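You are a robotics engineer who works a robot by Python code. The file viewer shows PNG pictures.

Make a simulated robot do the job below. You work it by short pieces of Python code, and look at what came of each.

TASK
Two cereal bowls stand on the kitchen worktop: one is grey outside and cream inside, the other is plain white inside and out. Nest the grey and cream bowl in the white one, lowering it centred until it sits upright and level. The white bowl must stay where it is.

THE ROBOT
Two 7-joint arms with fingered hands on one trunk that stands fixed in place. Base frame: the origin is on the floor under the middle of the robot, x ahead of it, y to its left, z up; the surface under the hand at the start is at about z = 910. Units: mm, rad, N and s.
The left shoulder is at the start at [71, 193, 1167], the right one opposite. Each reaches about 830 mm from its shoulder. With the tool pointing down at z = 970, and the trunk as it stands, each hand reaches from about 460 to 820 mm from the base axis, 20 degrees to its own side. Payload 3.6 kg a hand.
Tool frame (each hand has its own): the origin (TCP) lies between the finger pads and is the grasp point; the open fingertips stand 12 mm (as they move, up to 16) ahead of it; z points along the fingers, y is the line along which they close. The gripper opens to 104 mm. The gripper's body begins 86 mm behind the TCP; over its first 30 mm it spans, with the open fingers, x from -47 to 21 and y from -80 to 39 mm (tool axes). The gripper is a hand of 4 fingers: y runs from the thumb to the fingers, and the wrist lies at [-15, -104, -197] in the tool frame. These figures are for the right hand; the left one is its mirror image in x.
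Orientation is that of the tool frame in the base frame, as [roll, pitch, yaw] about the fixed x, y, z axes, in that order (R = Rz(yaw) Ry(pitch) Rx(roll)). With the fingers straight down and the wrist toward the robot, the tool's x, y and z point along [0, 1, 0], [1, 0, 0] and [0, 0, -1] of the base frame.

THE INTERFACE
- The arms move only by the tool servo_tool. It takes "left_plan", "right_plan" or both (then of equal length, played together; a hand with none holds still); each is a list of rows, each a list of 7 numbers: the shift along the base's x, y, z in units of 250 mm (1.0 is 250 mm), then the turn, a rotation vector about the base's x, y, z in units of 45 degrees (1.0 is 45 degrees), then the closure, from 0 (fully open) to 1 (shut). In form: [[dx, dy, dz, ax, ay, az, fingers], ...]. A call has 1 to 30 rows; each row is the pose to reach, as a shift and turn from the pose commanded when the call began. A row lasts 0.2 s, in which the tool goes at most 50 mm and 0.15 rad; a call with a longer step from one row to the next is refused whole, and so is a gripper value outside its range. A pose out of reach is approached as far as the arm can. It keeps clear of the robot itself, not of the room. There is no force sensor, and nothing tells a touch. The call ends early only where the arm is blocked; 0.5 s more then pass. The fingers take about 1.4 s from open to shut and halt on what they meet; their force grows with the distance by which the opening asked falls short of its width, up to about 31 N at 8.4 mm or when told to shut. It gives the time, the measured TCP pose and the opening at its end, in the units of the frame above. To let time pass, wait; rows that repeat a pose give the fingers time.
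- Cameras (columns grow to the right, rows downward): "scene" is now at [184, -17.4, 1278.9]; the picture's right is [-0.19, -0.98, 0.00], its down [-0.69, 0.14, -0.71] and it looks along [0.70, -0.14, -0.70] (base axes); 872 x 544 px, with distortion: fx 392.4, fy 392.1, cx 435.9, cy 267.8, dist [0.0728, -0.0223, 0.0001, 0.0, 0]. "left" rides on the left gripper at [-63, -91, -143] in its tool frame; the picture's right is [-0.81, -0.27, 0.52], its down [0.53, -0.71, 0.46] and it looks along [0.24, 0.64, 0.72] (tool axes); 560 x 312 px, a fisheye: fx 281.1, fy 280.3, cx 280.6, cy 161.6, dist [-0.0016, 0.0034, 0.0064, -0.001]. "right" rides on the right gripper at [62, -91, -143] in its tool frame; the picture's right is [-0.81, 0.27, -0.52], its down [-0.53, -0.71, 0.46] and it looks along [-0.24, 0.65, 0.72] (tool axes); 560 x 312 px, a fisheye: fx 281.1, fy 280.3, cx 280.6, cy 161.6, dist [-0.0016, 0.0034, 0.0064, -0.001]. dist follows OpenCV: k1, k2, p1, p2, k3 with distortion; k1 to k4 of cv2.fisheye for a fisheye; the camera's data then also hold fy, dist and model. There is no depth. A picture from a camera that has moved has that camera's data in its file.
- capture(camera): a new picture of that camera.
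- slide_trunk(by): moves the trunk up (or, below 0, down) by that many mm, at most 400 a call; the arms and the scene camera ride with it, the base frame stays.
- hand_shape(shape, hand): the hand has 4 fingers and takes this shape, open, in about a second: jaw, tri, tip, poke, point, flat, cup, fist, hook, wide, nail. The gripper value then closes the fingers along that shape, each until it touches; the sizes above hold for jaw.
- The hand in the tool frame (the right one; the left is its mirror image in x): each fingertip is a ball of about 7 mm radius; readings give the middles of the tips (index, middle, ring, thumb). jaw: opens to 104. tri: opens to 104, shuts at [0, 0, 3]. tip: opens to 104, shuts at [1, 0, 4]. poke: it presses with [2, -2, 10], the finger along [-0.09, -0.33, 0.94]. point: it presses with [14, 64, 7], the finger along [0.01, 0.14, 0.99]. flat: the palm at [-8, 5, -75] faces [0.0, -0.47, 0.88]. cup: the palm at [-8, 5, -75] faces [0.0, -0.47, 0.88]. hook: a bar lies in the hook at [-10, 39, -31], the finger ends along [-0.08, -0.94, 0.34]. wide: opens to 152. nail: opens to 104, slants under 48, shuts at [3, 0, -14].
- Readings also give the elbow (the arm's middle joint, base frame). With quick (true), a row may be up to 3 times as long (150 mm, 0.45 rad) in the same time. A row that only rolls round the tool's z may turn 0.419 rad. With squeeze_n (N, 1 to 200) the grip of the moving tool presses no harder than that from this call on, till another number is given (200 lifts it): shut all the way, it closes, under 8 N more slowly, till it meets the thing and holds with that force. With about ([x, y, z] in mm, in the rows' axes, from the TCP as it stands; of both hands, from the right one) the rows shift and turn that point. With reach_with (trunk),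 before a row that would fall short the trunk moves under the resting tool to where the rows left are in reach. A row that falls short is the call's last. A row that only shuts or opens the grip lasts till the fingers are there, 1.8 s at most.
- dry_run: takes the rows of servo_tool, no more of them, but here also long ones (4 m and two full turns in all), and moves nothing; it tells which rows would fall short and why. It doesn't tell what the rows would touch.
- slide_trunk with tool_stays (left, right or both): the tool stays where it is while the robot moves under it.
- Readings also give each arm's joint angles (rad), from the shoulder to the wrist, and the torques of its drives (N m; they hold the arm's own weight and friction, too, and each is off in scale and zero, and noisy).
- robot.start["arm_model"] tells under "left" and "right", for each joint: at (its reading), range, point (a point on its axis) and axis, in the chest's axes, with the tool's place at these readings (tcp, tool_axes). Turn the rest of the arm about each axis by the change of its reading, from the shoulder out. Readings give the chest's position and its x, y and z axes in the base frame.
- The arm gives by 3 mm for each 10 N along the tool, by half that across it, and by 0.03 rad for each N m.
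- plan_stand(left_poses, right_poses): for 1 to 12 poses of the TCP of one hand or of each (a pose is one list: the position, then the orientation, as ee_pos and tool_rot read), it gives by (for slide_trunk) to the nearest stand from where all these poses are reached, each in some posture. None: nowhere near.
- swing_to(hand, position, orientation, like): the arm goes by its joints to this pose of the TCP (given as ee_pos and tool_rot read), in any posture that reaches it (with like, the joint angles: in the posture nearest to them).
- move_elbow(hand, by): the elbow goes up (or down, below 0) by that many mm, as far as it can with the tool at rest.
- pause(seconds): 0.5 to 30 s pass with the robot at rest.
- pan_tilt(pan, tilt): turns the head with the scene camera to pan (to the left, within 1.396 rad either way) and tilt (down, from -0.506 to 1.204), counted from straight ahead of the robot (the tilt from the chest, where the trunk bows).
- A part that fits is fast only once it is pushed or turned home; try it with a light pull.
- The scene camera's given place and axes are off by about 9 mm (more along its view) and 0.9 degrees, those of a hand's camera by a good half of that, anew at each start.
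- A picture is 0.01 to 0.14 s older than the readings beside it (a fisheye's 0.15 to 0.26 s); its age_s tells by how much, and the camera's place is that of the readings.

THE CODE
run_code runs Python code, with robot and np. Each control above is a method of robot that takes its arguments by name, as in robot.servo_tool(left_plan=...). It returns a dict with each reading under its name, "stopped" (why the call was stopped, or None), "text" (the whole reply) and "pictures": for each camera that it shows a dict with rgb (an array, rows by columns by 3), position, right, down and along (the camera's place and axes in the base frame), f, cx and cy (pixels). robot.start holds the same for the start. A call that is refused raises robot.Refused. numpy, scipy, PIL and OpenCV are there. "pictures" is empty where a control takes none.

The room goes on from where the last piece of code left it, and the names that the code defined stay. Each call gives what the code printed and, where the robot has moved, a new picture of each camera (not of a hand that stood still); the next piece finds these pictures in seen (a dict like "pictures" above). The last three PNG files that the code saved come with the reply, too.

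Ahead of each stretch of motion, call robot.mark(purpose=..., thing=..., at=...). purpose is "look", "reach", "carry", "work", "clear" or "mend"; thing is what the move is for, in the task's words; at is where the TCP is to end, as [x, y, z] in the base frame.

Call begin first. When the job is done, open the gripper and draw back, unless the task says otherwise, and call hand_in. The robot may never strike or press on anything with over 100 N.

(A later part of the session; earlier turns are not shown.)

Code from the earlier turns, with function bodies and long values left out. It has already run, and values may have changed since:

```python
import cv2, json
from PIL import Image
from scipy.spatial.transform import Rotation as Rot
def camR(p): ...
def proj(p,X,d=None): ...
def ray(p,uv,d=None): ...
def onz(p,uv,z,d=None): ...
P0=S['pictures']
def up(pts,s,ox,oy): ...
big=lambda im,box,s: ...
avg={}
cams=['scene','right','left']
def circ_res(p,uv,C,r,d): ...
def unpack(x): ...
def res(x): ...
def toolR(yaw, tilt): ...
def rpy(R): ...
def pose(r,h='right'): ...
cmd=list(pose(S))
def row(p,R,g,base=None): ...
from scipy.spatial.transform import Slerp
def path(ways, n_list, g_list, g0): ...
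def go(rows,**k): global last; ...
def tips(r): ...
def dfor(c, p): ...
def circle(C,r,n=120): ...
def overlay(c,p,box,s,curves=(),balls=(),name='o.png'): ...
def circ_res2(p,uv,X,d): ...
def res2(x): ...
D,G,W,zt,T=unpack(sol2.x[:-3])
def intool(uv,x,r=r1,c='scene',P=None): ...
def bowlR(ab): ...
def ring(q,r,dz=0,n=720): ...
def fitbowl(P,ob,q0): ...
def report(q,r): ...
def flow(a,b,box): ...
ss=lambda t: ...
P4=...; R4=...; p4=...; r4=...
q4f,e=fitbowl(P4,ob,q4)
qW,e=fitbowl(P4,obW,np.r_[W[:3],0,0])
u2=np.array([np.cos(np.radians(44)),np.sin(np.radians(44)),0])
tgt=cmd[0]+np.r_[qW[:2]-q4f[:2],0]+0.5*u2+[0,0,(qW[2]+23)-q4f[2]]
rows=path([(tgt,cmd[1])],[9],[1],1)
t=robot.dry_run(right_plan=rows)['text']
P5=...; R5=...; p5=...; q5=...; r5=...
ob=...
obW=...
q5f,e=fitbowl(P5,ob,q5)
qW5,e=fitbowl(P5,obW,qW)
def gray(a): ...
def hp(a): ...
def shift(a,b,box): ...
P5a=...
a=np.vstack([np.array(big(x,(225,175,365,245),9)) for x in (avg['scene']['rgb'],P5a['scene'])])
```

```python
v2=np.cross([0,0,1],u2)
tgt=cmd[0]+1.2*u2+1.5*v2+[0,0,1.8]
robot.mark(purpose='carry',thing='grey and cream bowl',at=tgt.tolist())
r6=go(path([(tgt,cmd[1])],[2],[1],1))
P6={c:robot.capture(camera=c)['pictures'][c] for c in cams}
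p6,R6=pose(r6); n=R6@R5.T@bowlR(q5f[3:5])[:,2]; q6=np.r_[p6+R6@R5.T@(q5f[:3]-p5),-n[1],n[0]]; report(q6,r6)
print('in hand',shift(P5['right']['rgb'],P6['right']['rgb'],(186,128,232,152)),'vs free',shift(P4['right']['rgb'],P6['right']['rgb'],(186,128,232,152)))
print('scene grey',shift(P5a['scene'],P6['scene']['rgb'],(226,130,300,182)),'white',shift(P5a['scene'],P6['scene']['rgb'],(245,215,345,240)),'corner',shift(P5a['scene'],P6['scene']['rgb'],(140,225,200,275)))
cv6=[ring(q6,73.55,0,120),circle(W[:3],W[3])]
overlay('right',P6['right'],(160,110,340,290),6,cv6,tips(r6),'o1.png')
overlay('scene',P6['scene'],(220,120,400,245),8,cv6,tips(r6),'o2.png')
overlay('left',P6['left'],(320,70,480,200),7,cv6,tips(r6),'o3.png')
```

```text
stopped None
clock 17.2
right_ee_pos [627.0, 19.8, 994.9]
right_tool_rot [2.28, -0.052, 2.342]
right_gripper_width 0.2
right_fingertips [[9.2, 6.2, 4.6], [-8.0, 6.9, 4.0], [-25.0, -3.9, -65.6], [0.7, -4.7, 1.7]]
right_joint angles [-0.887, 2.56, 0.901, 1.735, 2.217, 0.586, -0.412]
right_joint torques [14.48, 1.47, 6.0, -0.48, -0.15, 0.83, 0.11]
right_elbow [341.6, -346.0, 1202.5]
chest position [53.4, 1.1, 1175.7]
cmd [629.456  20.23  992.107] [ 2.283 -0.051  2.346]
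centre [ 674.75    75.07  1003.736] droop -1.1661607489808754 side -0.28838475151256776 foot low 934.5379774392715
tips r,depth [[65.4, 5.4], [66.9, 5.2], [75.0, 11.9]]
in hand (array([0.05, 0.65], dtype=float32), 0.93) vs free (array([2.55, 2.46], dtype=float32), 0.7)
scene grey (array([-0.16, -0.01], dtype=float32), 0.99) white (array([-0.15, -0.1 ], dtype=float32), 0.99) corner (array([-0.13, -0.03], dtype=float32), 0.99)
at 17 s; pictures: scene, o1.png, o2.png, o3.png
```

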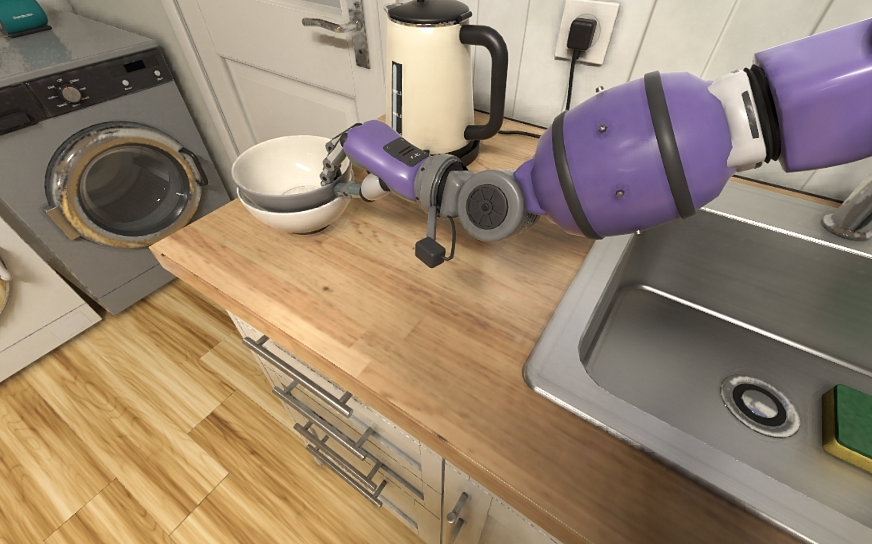

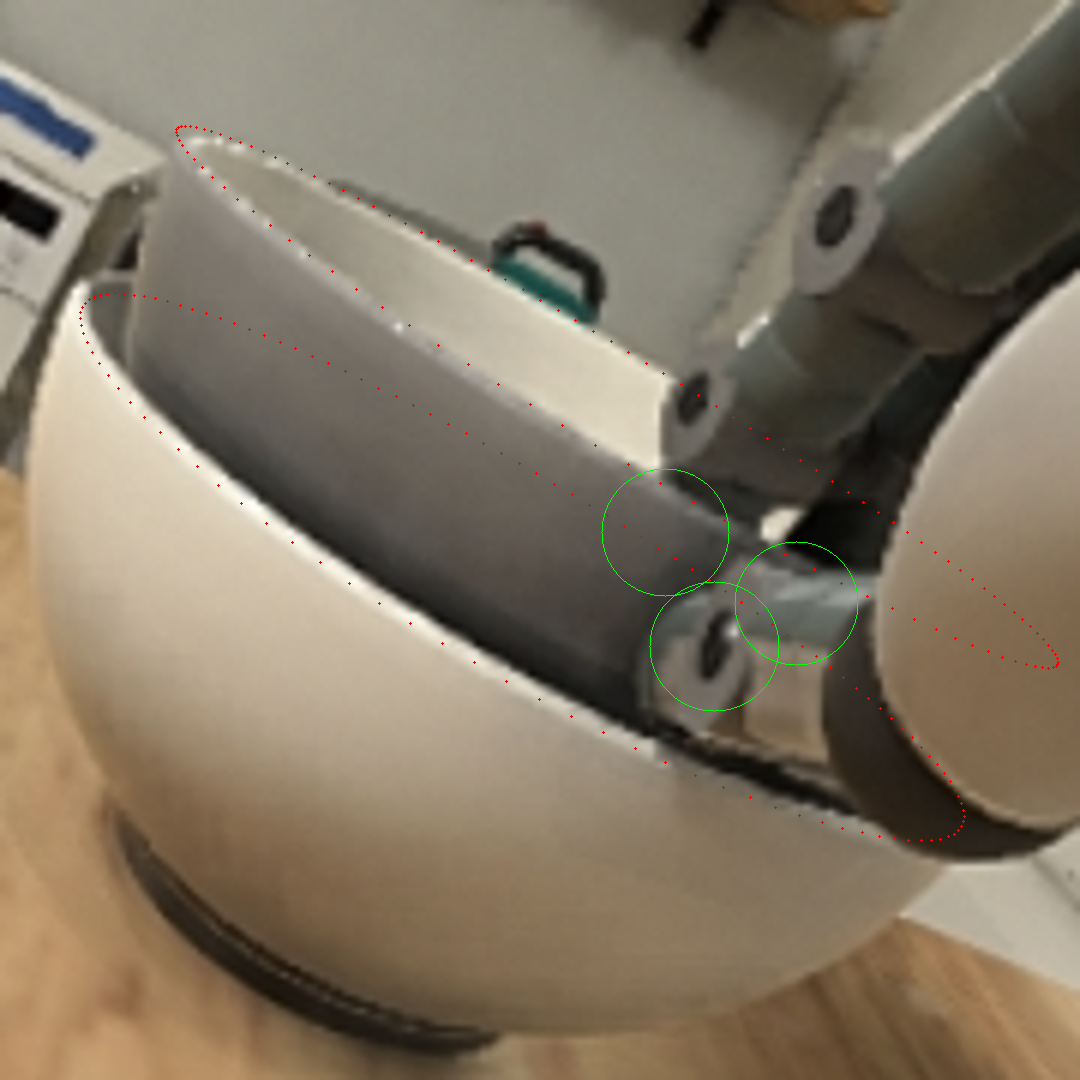

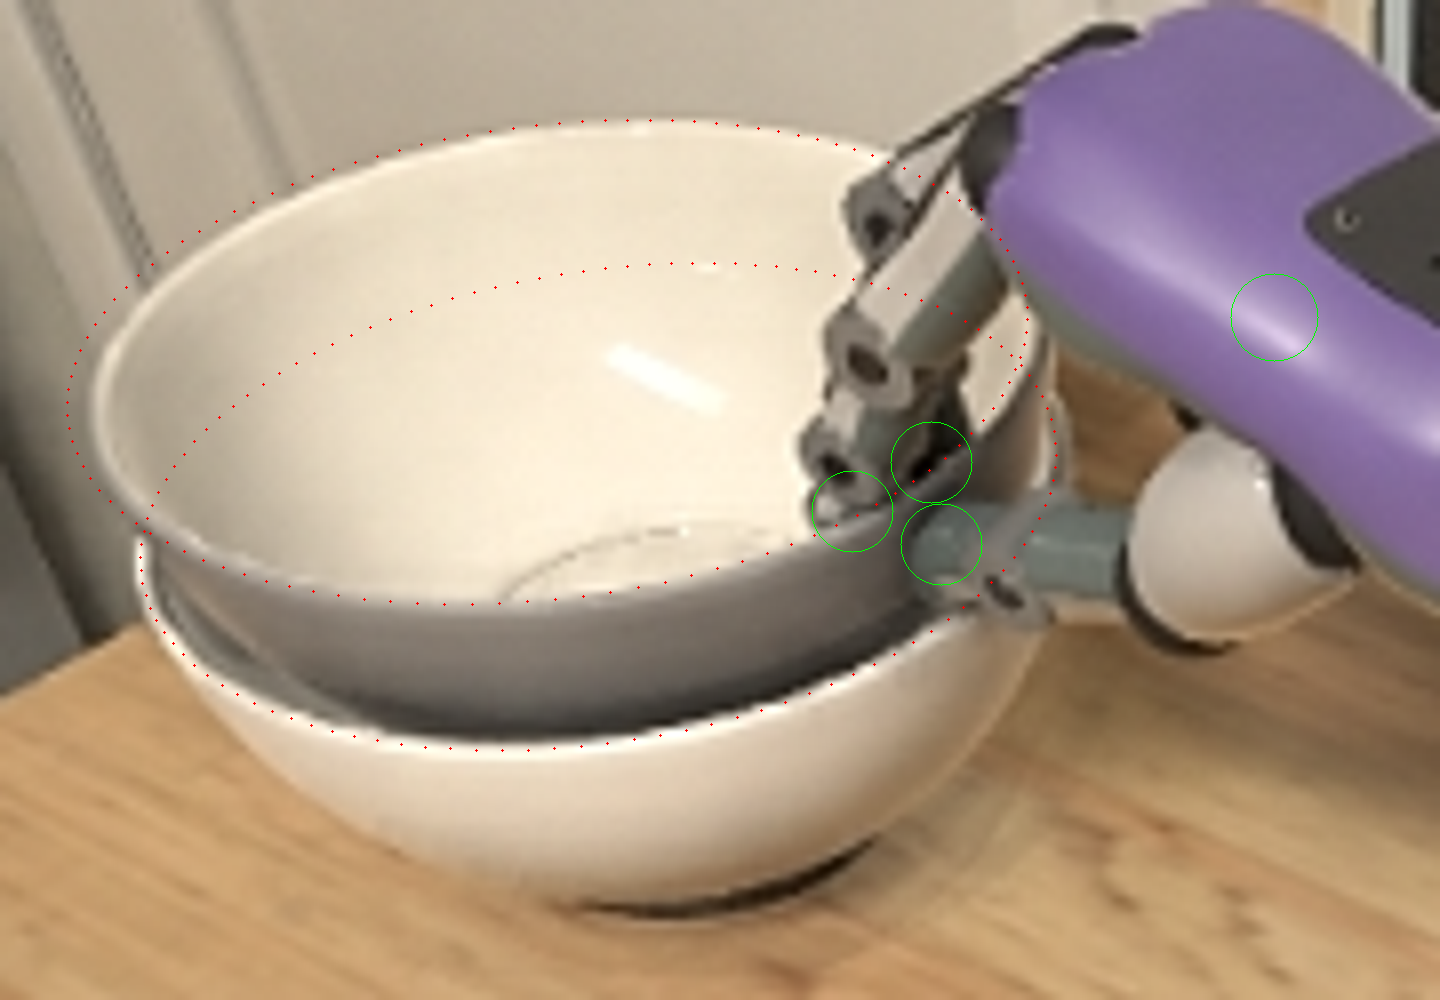

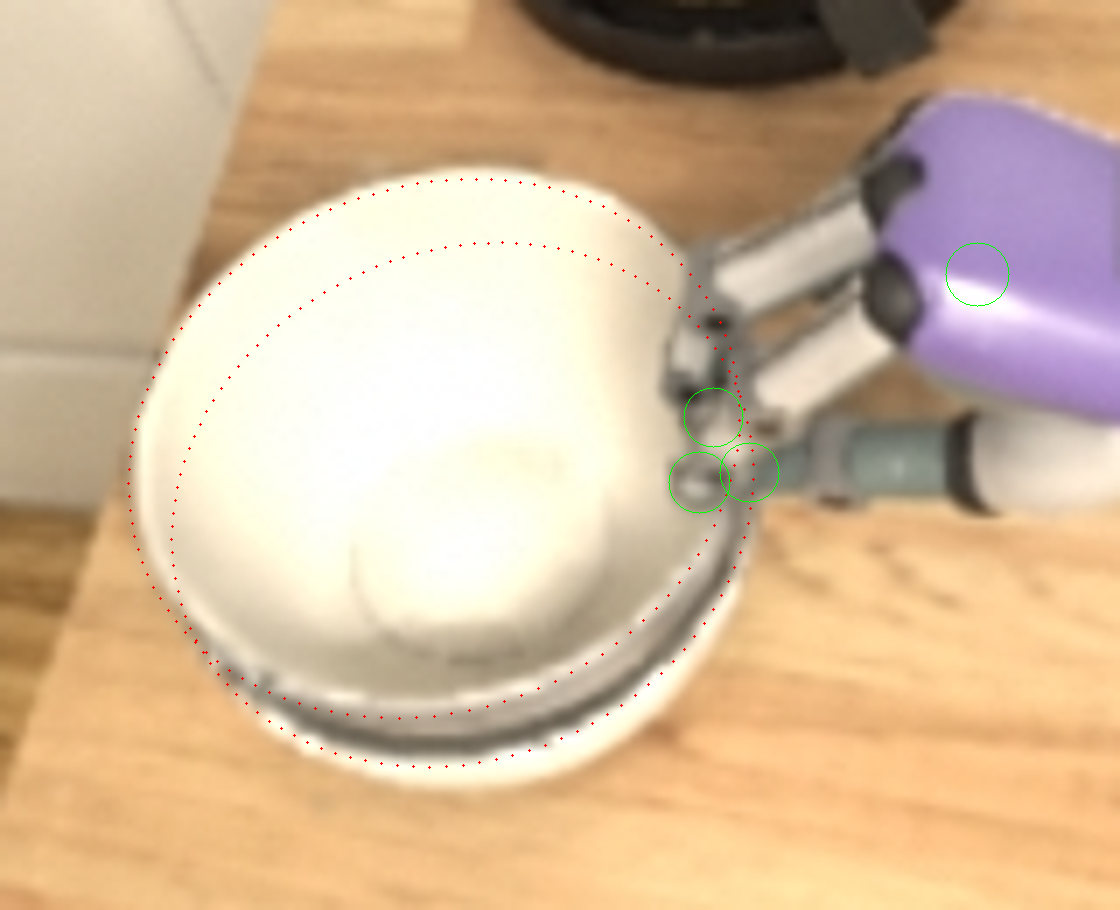

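```python
c0=cmd[0].copy();Rc=cmd[1]
Rend=Rot.from_rotvec(v2*np.radians(10)).as_matrix()@Rc
sl=Slerp([0,1],Rot.from_matrix([Rc,Rend]))
plan=[(0,0.3,7,0),(0.3,2.2,10,0),(1.5,7,19,0),(4,15,30,0),(10,27,42,.05),(22,43,55,.2),(40,61,69,.4),(60,78,83,.6),(78,92,95,.8),(90,101,104,.95),(95,105,104,1)]
rows=[row(c0-o*u2+[0,0,z],sl(t).as_matrix(),1-w/104) for o,z,w,t in plan]
t=robot.dry_run(right_plan=rows)['text'];print(t)
if 'every row' in t:
    robot.mark(purpose='clear',thing='grey and cream bowl',at=(c0-95*u2+[0,0,105]).tolist())
    r7=go(rows)
    P7={c:robot.capture(camera=c)['pictures'][c] for c in cams}
    cv7=[circle(W[:3]+[0,0,25],73.55),circle(W[:3],W[3])]
    overlay('right',P7['right'],(120,130,300,310),6,cv7,[],'o1.png')
    overlay('scene',P7['scene'],(220,120,400,245),8,cv7,[],'o2.png')
    overlay('left',P7['left'],(320,70,480,200),7,cv7,[],'o3.png')
```

```text
every row is in reach
right fingertips at the last pose, as now bent (base frame): [[559.0, -35.0, 1099.0], [571.0, -47.0, 1098.0], [547.0, -97.0, 1145.0], [558.0, -48.0, 1093.0]]
stopped None
clock 20.5
right_ee_pos [558.6, -47.2, 1099.9]
right_tool_rot [2.455, -0.054, 2.331]
right_gripper_width 97.1
right_fingertips [[10.0, 58.7, 2.9], [-7.8, 57.7, 3.5], [-25.4, -7.1, -55.0], [0.2, -58.1, 2.4]]
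right_joint angles [-0.319, 2.353, 0.668, 2.082, 2.576, 0.312, -0.543]
right_joint torques [11.02, 3.83, 6.16, -2.47, -0.1, 0.8, 0.09]
right_elbow [255.5, -398.9, 1309.5]
chest position [52.9, -0.1, 1177.8]
cmd [ 561.119  -45.762 1097.107] [ 2.458 -0.051  2.337]
at 21 s; pictures: scene, right, o1.png, o2.png, o3.png
```

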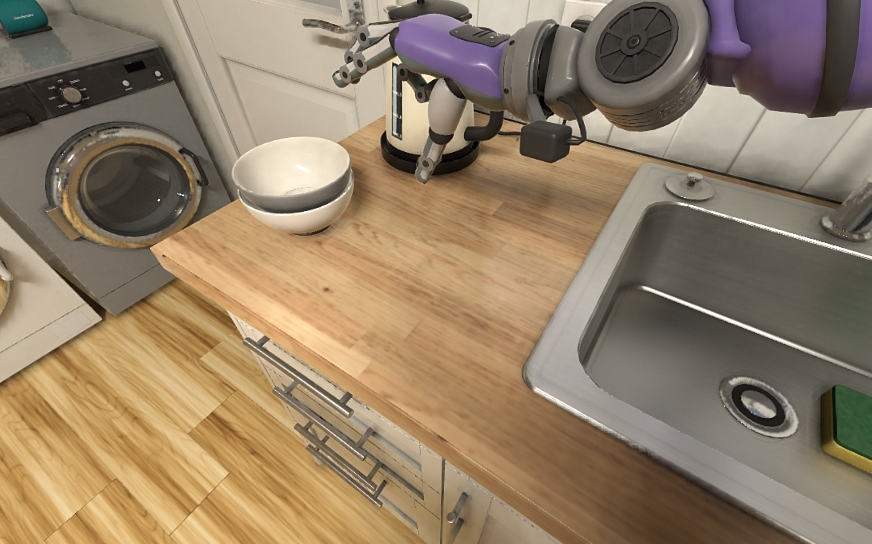

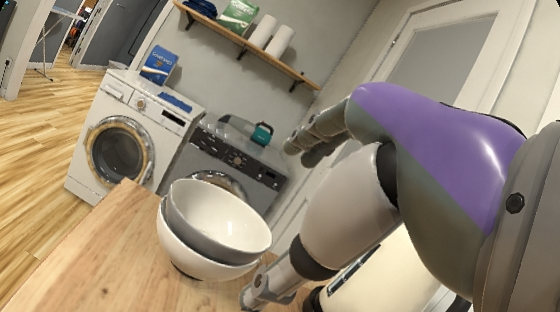

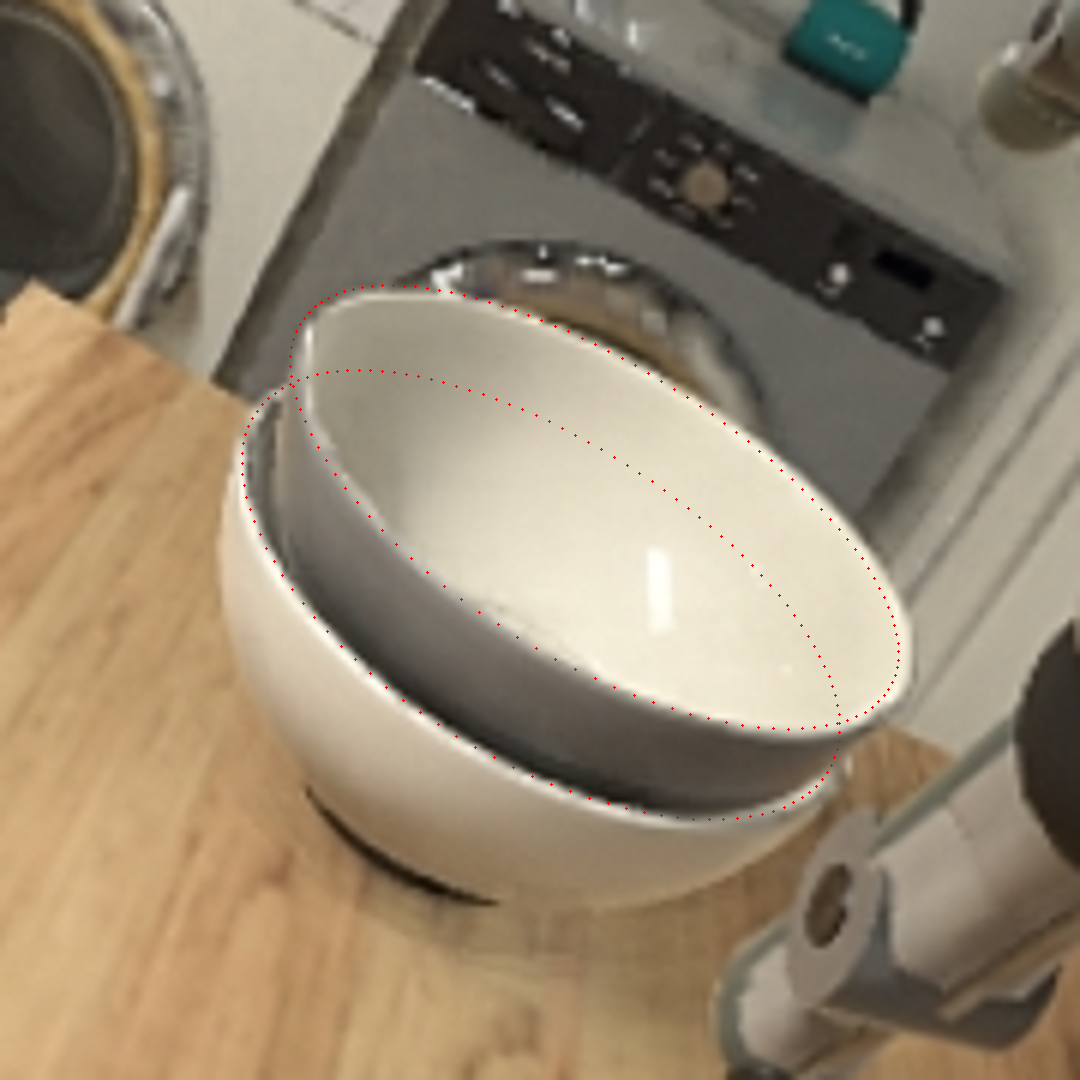

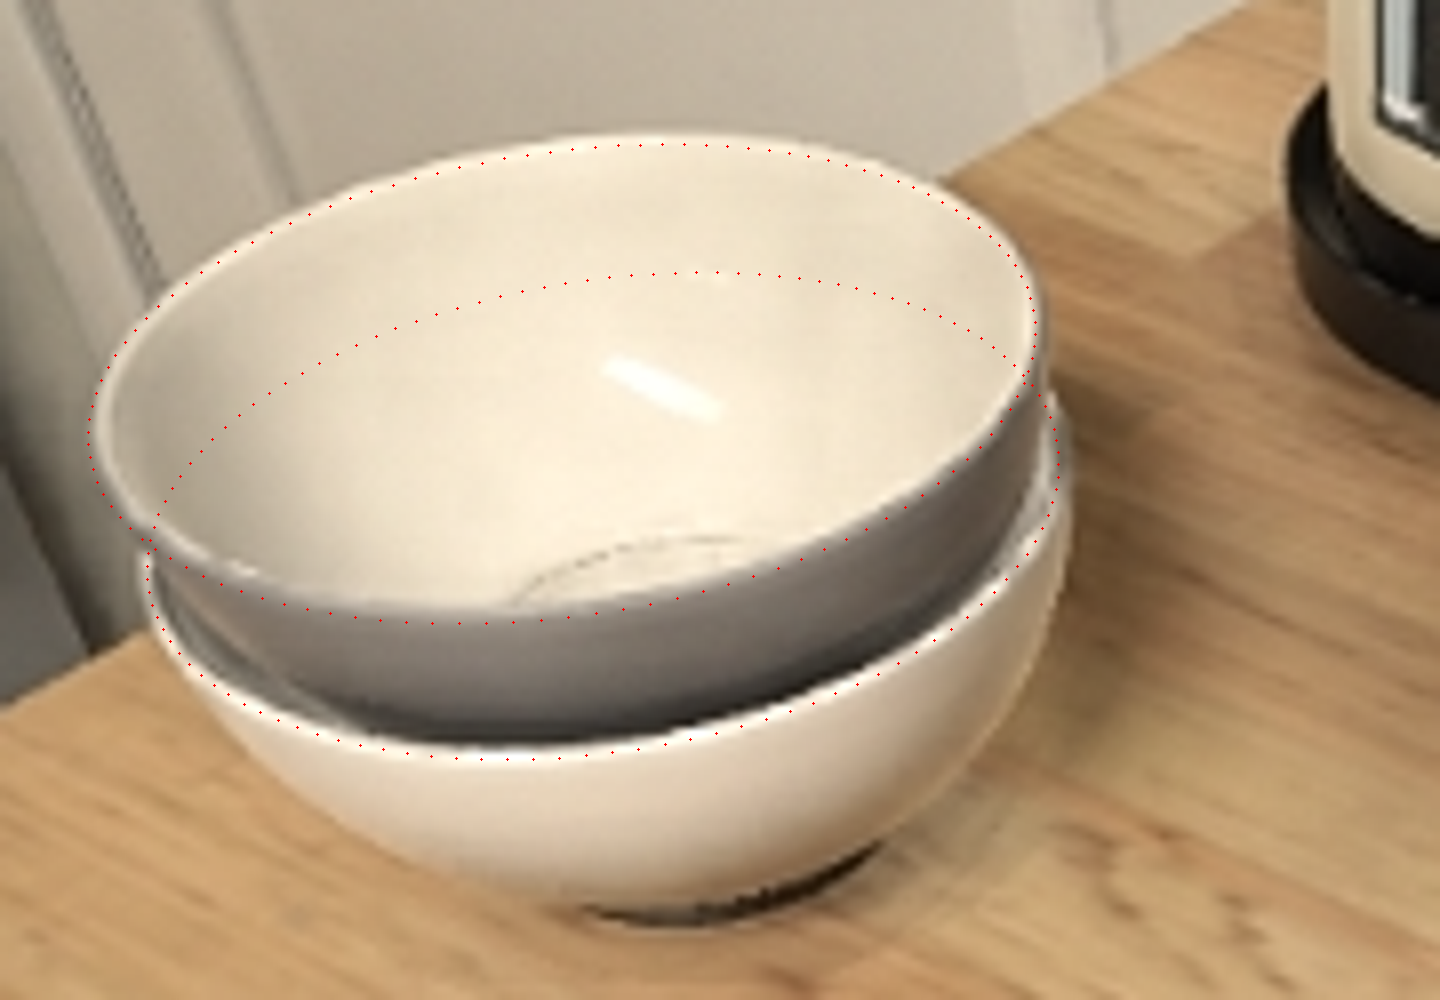

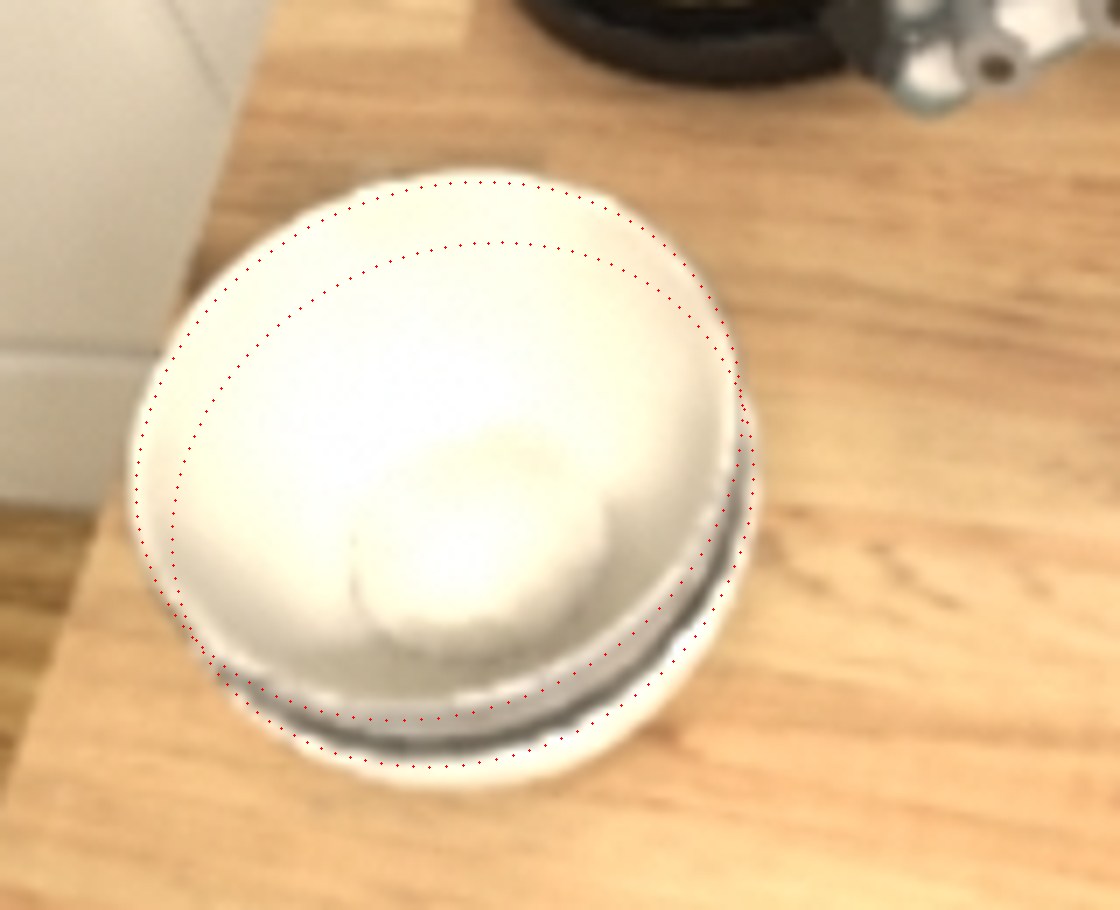

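```python
ob={('scene','rim'):up([(102,430),(130,340),(220,255),(350,190),(500,150),(660,135),(800,146),(920,182),(1005,245),(1036,320),(1010,400),(920,490),(780,560),(640,598),(490,613),(350,606),(230,575),(135,510)],8,220,120),
('right','rim'):up([(305,370),(325,315),(400,293),(500,310),(620,360),(740,435),(840,527),(900,620),(903,680),(865,720),(790,732),(680,712),(560,660),(440,582),(350,485)],6,120,130),
('left','rim'):up([(135,470),(162,350),(250,250),(370,190),(480,175),(590,195),(680,260),(732,360),(732,460),(690,570),(600,650),(500,695),(410,706),(310,695),(215,650),(155,570)],7,320,70)}
obW={('scene','rim'):up([(147,570),(165,628),(240,693),(370,740),(520,753),(680,733),(820,688),(930,633),(1020,555),(1060,470),(1055,410)],8,220,120),
('right','rim'):up([(265,400),(240,455),(258,535),(320,625),(420,712),(540,780),(660,819),(760,820),(830,790)],6,120,130),
('left','rim'):up([(230,688),(310,742),(430,767),(540,745),(650,685),(725,590),(752,480)],7,320,70)}
a,e=fitbowl(P7,ob,q6);b,e2=fitbowl(P7,obW,qW)
print('grey',a,e,'tilt',np.degrees(np.hypot(*a[3:5])));print('white',b,e2,'tilt',np.degrees(np.hypot(*b[3:5])),'start',W[:3]);print('offset',a[:3]-b[:3])
print('white',shift(avg['scene']['rgb'],P7['scene']['rgb'],(245,215,345,240)),'corner',shift(avg['scene']['rgb'],P7['scene']['rgb'],(140,225,200,275)))
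```

```text
grey [ 678.53    73.697 1000.671    0.      -0.006] 0.4093167504672814 tilt 0.31547314155244127
white [674.603  73.874 976.672   0.003   0.013] 0.5958620914427384 tilt 0.7706897937722874 start [674.994  74.384 976.386]
offset [ 3.927 -0.177 24.   ]
white (array([-0.28,  0.39], dtype=float32), 0.87) corner (array([0.07, 0.41], dtype=float32), 0.98)
at 21 s; pictures: none, as the robot has not moved
```

Request:
hand_in()

```text
Handed in.
```

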